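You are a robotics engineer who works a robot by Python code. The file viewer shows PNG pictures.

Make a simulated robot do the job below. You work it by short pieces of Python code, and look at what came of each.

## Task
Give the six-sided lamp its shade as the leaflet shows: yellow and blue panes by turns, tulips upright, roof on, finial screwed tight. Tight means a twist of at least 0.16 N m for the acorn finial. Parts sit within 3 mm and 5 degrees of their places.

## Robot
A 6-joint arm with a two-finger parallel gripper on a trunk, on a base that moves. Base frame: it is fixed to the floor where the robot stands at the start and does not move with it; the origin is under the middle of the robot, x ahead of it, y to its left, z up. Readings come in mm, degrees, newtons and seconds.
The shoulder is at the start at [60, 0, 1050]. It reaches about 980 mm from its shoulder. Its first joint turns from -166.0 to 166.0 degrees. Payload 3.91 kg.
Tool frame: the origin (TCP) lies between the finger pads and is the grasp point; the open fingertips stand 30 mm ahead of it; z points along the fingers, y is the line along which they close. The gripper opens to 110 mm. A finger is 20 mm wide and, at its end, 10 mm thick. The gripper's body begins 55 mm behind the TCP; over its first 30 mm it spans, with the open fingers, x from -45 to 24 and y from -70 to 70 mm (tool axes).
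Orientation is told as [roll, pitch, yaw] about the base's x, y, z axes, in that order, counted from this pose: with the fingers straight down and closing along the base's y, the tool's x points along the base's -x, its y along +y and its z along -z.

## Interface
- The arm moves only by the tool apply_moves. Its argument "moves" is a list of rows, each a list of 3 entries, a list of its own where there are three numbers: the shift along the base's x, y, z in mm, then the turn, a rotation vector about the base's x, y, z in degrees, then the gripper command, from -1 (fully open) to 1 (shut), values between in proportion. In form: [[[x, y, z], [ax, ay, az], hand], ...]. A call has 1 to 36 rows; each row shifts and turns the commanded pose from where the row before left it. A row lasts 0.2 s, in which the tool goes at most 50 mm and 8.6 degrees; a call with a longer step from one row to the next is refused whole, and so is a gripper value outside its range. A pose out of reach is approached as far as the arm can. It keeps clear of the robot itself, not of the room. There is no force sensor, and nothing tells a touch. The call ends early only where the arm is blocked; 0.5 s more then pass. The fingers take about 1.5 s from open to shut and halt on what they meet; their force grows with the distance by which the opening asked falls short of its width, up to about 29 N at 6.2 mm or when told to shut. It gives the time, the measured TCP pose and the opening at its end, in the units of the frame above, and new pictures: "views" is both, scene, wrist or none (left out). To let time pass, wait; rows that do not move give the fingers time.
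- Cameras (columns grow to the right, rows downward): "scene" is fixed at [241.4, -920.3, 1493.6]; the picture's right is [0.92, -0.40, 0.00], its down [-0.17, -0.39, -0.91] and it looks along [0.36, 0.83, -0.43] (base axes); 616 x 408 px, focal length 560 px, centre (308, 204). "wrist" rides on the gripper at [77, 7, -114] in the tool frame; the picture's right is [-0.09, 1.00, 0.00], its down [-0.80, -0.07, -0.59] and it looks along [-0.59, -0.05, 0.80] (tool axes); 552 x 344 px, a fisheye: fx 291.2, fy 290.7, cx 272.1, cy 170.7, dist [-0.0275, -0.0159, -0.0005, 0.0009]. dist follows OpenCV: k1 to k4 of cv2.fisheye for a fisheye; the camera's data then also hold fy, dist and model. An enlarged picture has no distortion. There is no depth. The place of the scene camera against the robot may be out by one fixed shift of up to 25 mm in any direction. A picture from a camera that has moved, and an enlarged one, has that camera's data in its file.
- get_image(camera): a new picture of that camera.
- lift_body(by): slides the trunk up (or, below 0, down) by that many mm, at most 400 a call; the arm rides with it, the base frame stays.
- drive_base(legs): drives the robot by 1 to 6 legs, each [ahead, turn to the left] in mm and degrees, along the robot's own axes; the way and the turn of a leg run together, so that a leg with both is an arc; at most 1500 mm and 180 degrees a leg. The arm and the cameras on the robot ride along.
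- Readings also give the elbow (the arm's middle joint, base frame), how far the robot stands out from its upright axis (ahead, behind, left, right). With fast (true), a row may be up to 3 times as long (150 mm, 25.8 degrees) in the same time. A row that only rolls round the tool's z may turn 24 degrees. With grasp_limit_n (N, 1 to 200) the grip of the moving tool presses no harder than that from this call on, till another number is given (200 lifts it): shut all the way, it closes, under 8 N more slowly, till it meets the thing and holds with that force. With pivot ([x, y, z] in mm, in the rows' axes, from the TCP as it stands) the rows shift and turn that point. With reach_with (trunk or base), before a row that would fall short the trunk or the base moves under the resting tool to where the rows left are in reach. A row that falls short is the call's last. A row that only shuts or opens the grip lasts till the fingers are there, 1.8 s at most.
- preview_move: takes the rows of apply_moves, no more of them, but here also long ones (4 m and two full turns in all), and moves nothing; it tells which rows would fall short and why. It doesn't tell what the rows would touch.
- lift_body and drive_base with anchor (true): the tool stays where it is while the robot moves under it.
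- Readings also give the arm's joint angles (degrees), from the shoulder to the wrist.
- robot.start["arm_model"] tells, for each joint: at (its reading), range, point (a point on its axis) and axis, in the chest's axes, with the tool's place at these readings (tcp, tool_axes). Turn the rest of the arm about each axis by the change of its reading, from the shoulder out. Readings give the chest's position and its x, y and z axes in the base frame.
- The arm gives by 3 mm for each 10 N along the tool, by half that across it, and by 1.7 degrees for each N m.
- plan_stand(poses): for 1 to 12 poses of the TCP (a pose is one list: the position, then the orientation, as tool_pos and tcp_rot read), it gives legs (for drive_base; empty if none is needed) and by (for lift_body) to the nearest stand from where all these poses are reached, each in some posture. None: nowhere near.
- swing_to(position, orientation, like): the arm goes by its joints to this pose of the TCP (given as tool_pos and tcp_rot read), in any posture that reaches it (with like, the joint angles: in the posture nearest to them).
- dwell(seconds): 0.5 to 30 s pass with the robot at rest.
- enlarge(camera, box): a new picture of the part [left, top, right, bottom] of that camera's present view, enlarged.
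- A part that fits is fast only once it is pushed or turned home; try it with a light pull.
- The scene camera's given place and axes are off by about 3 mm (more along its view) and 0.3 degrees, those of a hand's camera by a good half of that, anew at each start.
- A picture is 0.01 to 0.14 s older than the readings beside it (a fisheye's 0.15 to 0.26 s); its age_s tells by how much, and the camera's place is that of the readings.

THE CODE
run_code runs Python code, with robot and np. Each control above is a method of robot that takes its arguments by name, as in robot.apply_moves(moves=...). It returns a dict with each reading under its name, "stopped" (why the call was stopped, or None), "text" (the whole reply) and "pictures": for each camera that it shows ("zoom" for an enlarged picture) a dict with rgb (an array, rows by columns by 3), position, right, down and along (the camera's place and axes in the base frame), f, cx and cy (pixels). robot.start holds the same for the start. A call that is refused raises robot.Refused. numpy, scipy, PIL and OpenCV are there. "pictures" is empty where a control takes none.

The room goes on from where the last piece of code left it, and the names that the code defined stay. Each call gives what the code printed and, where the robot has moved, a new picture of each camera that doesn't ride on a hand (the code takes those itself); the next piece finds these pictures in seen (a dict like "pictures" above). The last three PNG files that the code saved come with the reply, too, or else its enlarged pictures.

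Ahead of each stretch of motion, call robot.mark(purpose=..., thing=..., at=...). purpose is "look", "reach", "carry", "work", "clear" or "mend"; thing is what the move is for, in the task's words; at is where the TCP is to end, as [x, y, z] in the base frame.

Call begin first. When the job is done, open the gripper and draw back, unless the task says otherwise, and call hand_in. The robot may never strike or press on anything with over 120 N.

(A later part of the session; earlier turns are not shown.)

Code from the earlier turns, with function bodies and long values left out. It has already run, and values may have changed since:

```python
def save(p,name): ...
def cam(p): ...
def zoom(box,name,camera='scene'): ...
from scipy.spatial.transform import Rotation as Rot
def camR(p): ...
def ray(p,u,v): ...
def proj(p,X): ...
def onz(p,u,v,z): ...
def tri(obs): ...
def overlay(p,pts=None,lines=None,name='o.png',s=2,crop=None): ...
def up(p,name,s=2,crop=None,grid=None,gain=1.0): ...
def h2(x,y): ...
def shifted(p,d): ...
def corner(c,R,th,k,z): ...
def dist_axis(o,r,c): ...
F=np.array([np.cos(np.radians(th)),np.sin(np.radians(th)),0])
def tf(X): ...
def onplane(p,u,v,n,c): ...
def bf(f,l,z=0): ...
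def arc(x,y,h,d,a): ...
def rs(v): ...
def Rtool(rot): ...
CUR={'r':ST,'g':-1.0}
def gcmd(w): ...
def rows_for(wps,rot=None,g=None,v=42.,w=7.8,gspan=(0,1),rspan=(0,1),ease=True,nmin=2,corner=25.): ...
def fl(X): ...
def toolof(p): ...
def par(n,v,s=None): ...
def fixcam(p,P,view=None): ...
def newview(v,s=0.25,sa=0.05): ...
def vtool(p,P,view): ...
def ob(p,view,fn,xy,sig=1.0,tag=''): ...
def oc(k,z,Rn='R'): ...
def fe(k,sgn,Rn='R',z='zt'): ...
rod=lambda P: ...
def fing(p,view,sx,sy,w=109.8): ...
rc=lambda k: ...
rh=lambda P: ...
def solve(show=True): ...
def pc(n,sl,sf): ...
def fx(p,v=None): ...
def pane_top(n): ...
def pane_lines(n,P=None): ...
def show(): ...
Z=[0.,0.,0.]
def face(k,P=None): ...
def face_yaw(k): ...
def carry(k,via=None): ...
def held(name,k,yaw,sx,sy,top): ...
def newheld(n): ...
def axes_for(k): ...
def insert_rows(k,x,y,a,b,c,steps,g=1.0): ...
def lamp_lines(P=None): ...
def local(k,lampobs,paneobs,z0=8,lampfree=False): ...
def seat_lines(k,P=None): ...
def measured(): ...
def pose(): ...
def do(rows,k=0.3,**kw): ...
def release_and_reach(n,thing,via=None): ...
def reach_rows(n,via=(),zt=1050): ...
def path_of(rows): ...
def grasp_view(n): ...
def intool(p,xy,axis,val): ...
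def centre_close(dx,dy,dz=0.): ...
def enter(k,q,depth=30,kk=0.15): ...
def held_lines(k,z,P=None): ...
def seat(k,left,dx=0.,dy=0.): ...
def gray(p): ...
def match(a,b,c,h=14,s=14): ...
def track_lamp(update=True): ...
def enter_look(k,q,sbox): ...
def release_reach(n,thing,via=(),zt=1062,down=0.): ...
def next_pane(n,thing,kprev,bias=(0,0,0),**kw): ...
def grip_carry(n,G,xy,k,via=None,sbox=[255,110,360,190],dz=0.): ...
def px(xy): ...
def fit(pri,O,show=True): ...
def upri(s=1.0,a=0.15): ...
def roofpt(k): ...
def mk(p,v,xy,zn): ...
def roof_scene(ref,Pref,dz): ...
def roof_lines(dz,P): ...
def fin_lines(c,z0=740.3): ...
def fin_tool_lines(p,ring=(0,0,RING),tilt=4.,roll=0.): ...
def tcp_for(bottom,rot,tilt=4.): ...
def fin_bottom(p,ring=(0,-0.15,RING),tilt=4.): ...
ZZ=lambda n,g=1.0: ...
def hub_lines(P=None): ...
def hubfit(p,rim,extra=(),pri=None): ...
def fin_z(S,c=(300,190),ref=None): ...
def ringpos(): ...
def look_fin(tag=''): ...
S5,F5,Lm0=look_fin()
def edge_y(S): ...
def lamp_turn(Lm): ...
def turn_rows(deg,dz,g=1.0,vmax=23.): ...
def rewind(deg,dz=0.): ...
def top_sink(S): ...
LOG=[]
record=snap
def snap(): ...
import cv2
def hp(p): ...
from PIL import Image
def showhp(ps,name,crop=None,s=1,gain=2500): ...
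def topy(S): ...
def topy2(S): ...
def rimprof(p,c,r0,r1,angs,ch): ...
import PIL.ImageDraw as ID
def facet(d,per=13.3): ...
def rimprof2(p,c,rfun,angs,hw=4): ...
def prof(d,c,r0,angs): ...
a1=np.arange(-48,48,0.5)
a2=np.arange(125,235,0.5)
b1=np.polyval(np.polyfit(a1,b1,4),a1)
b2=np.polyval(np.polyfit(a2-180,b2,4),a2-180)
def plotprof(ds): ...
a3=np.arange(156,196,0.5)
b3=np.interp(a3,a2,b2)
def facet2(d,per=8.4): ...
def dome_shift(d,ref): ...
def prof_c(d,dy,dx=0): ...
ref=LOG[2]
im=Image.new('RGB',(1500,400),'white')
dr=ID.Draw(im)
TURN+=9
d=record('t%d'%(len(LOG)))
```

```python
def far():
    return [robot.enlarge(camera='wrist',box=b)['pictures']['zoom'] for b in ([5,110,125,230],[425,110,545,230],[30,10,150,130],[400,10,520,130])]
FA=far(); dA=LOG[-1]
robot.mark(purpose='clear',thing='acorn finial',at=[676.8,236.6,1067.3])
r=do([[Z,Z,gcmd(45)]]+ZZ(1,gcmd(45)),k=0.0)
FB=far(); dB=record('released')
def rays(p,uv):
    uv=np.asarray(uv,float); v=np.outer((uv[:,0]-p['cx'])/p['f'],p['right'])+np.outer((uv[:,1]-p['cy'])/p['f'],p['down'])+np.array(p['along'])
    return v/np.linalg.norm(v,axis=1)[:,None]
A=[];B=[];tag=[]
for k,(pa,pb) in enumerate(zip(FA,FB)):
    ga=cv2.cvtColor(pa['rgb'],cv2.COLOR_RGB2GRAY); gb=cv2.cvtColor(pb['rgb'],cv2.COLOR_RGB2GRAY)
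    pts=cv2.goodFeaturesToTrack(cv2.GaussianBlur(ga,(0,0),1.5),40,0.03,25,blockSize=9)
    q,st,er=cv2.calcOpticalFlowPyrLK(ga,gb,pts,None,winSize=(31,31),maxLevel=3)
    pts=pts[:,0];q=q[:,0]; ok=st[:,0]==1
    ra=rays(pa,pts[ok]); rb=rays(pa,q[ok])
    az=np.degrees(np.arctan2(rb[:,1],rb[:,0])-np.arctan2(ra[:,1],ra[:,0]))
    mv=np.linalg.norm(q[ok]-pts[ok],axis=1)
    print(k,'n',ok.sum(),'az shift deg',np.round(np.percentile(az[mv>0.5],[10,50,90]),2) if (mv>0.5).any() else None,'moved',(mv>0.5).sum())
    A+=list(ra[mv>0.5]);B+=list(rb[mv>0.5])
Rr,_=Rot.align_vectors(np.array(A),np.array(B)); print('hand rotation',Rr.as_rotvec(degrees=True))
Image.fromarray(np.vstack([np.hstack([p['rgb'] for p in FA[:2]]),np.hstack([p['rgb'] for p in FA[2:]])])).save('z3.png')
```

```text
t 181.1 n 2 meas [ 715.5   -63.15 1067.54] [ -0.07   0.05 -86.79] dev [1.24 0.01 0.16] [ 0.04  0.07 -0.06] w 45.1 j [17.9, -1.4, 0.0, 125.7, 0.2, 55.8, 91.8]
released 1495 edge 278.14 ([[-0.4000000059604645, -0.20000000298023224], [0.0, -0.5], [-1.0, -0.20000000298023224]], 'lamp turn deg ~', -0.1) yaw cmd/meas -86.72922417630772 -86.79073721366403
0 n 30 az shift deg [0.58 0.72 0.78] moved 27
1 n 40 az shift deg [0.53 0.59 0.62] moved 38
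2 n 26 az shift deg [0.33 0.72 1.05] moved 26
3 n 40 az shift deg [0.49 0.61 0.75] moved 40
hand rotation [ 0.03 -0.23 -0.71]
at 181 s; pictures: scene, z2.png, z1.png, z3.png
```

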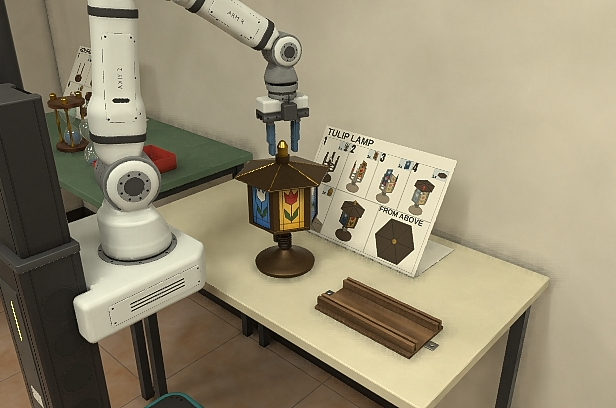

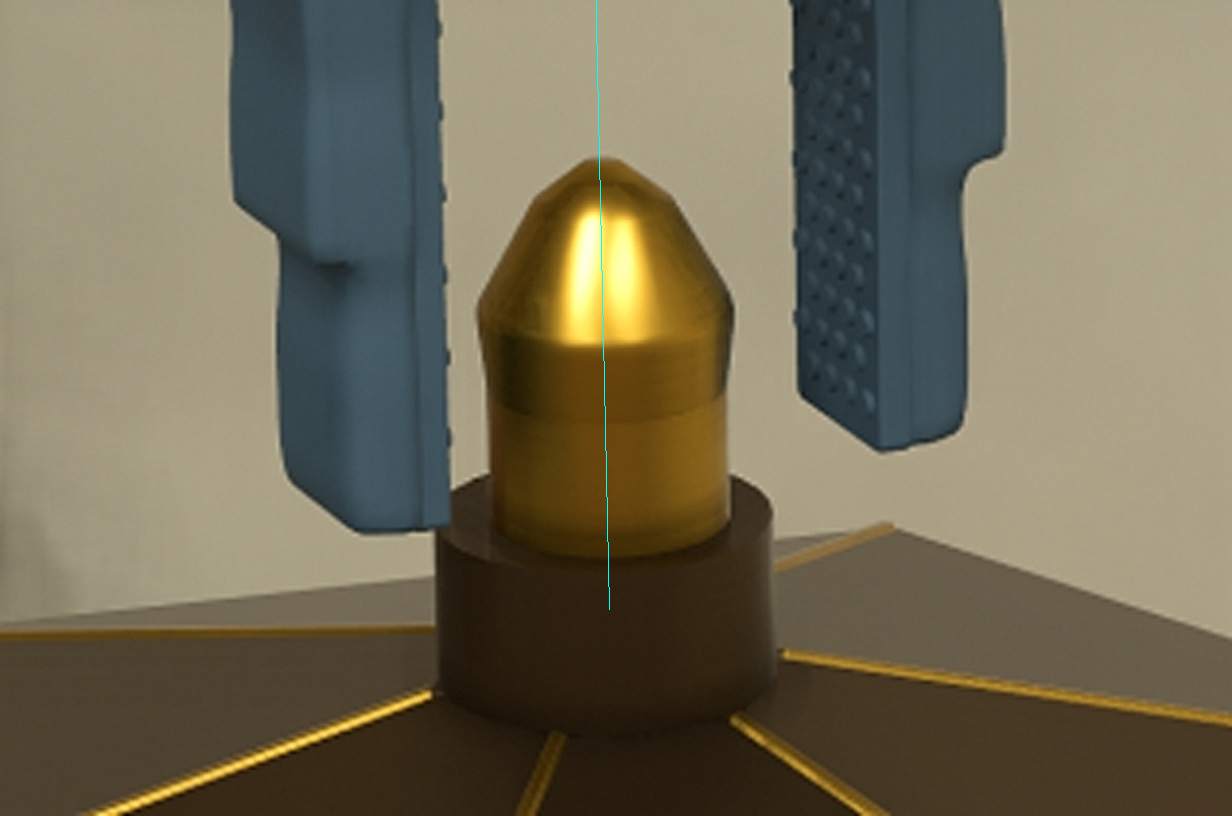

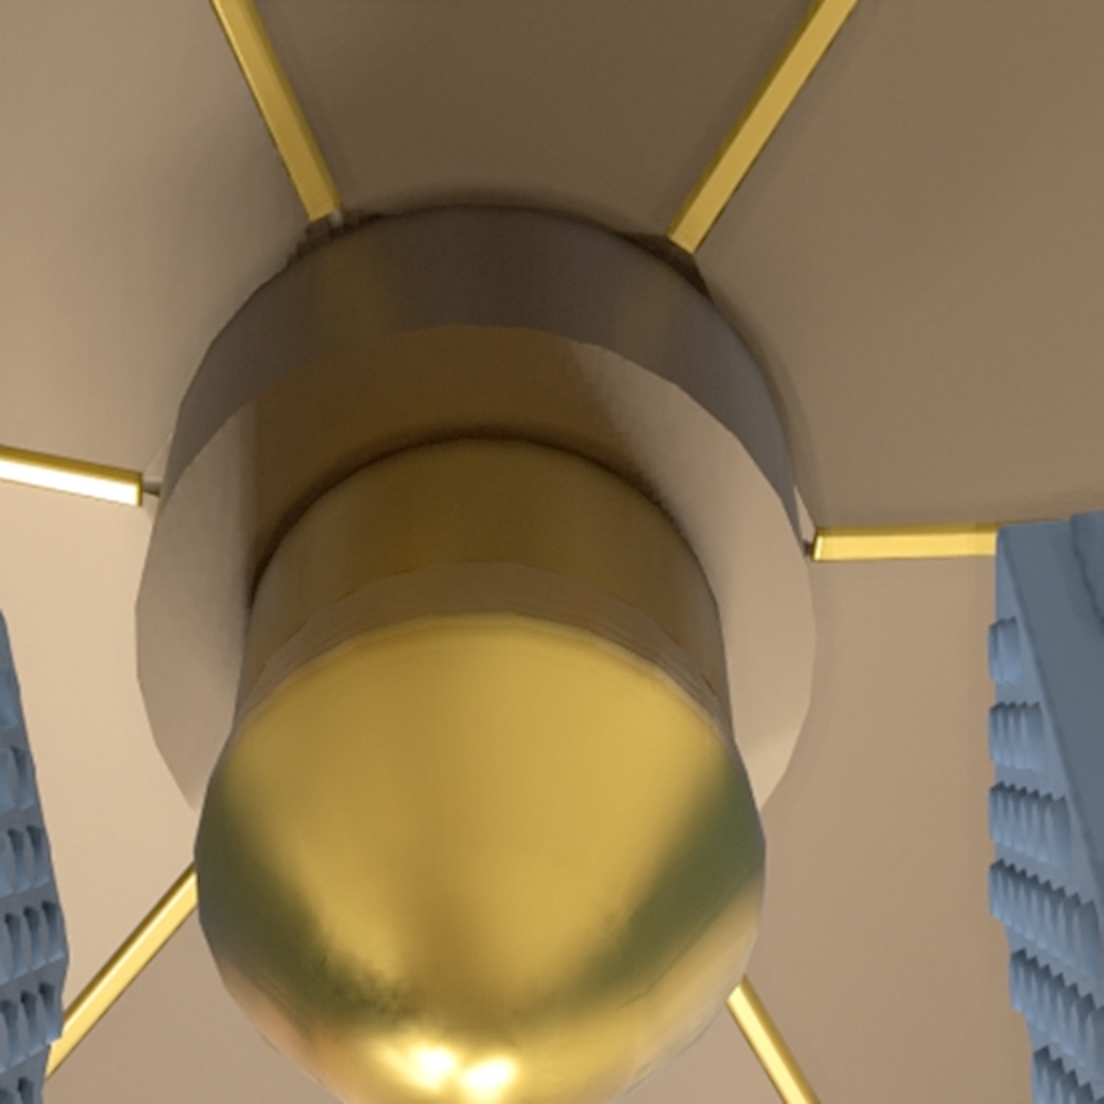

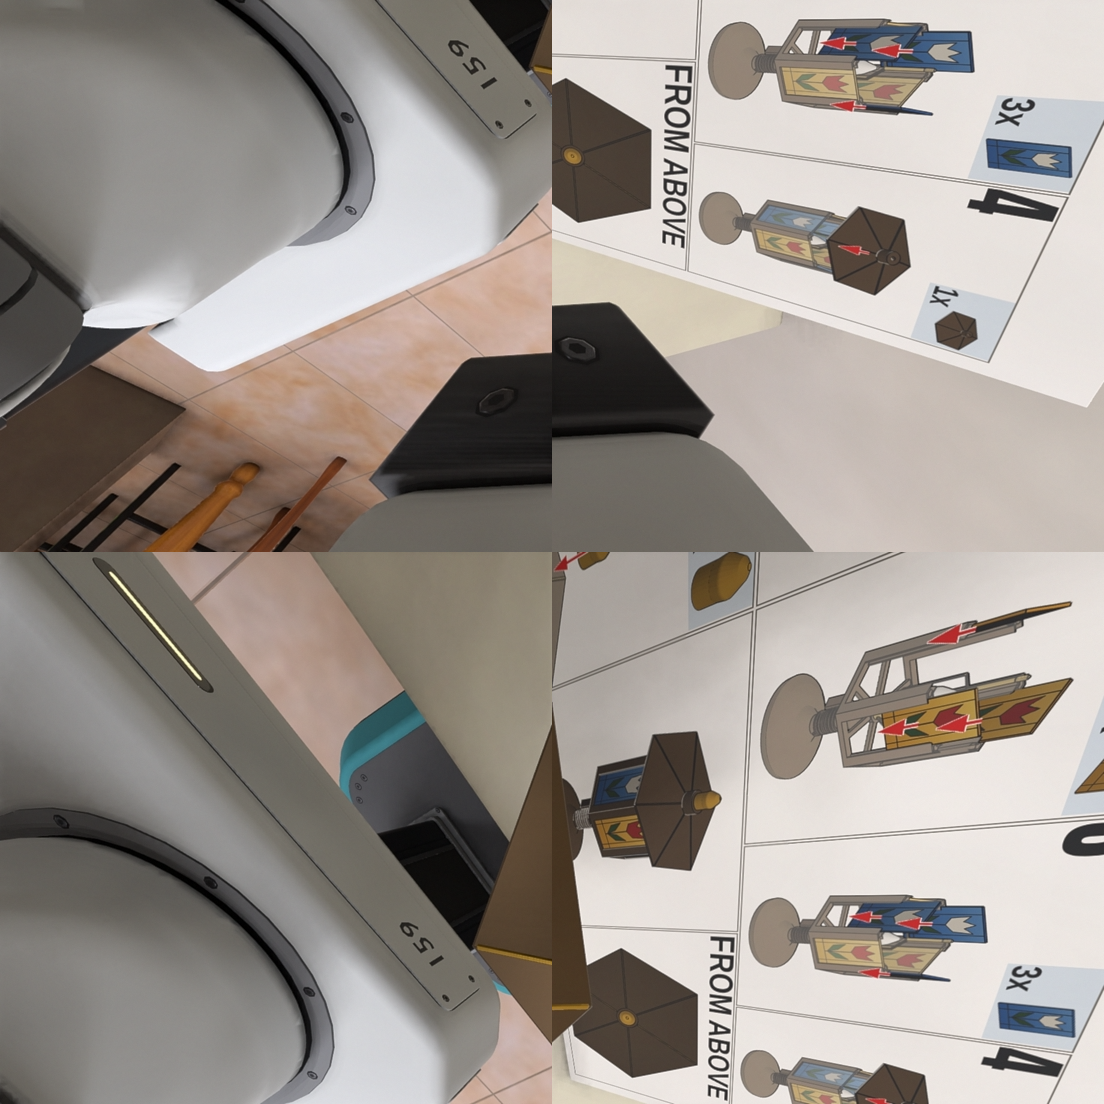

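```python
T0,_=pose()
steps=[(0,18),(0,34),(-10,36),(-22,28),(-22,16),(-10,6)]
gs=np.linspace(gcmd(55),-1,len(steps))
rows=[[[float(F[0]*a),float(F[1]*a),float(z)],Z,float(g)] for (a,z),g in zip(steps,gs)]
print(robot.preview_move(moves=rows)['text'])
Tend=T0+sum(np.array(r_[0]) for r_ in rows)
robot.mark(purpose='clear',thing='acorn finial',at=[float(x) for x in Tend])
r=do(rows+ZZ(1,-1.0),k=0.0)
Zs=robot.enlarge(camera='scene',box=[185,130,385,285])['pictures']['zoom']; up(Zs,'z1.png',2,gain=1.2)
Z2=robot.enlarge(camera='scene',box=[228,135,340,240])['pictures']['zoom']; up(Z2,'z2.png',2,gain=1.3)
Wn=snap(); up(Wn,'z3.png',2)
Lm=robot.enlarge(camera='scene',box=[240,175,330,235])['pictures']['zoom']; print(lamp_turn(Lm))
```

```text
every row is in reach
t 182.8 n 7 meas [ 649.1   -67.12 1207.69] [  0.33   0.21 -86.69] dev [-1.16 -3.96  2.3 ] [ 0.23 -0.32  0.04] w 109.9 j [22.8, -16.5, 0.0, 117.3, 0.3, 78.9, 87.0]
([[-0.4000000059604645, -0.20000000298023224], [0.0, -0.5], [-1.0, -0.30000001192092896]], 'lamp turn deg ~', -0.1)
at 183 s; pictures: scene, z1.png, z2.png, z3.png
```

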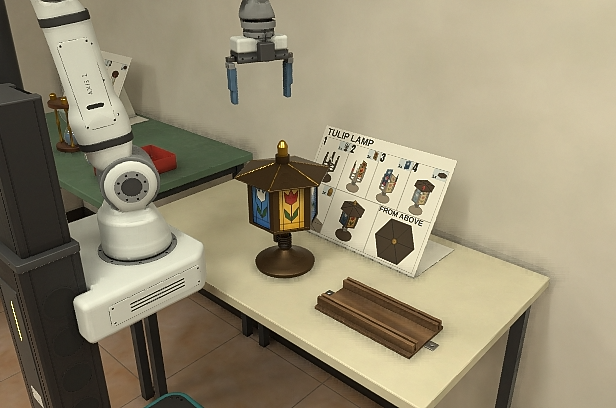

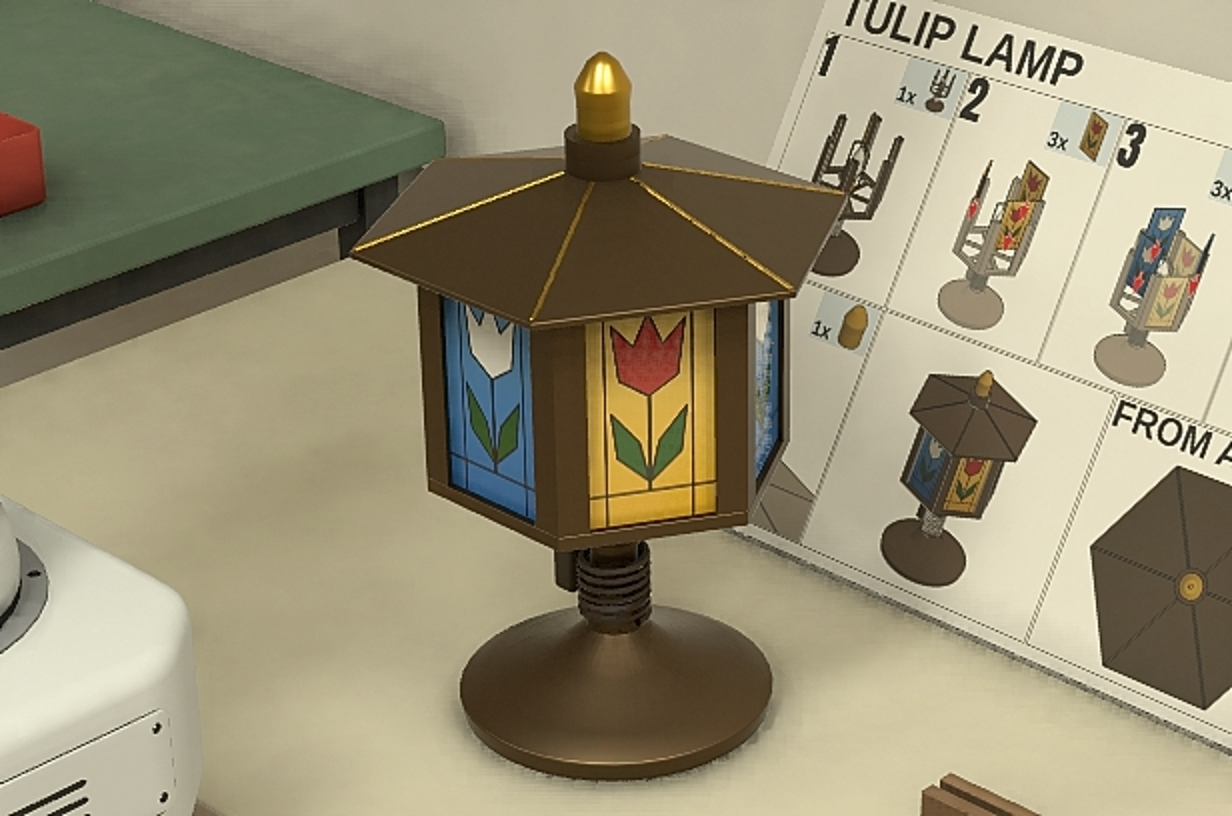

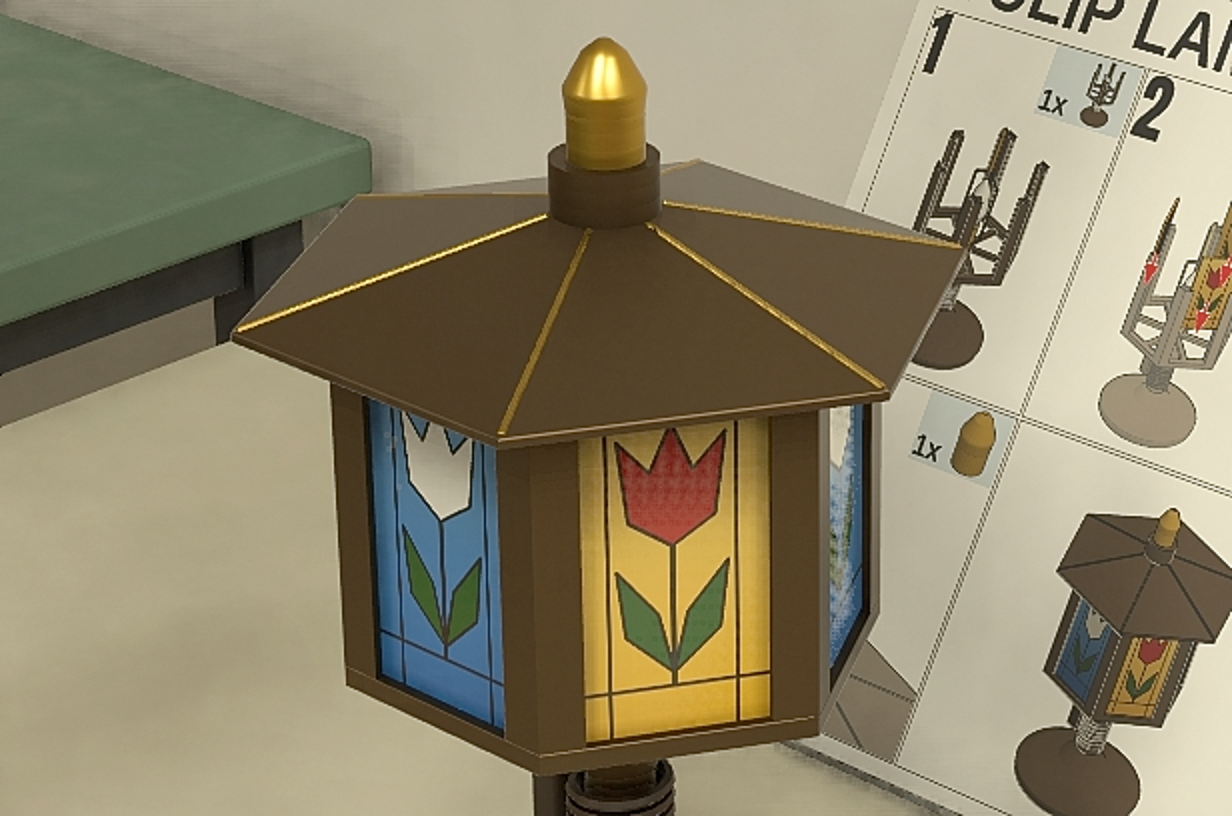

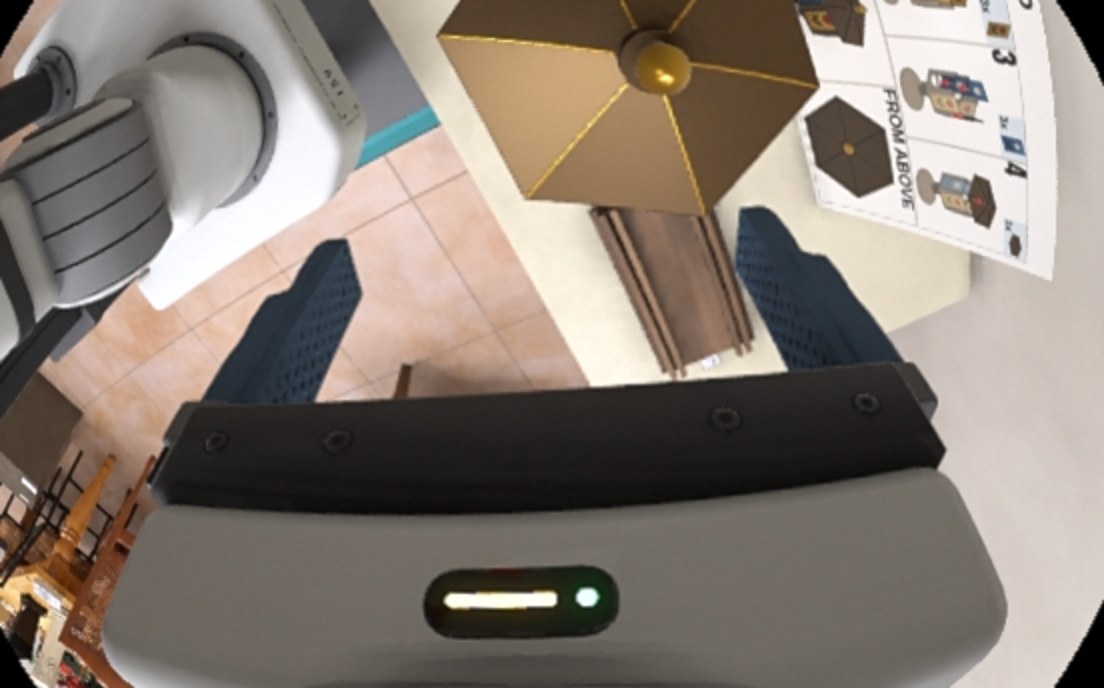

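Request:
hand_in()

```text
Handed in.
```

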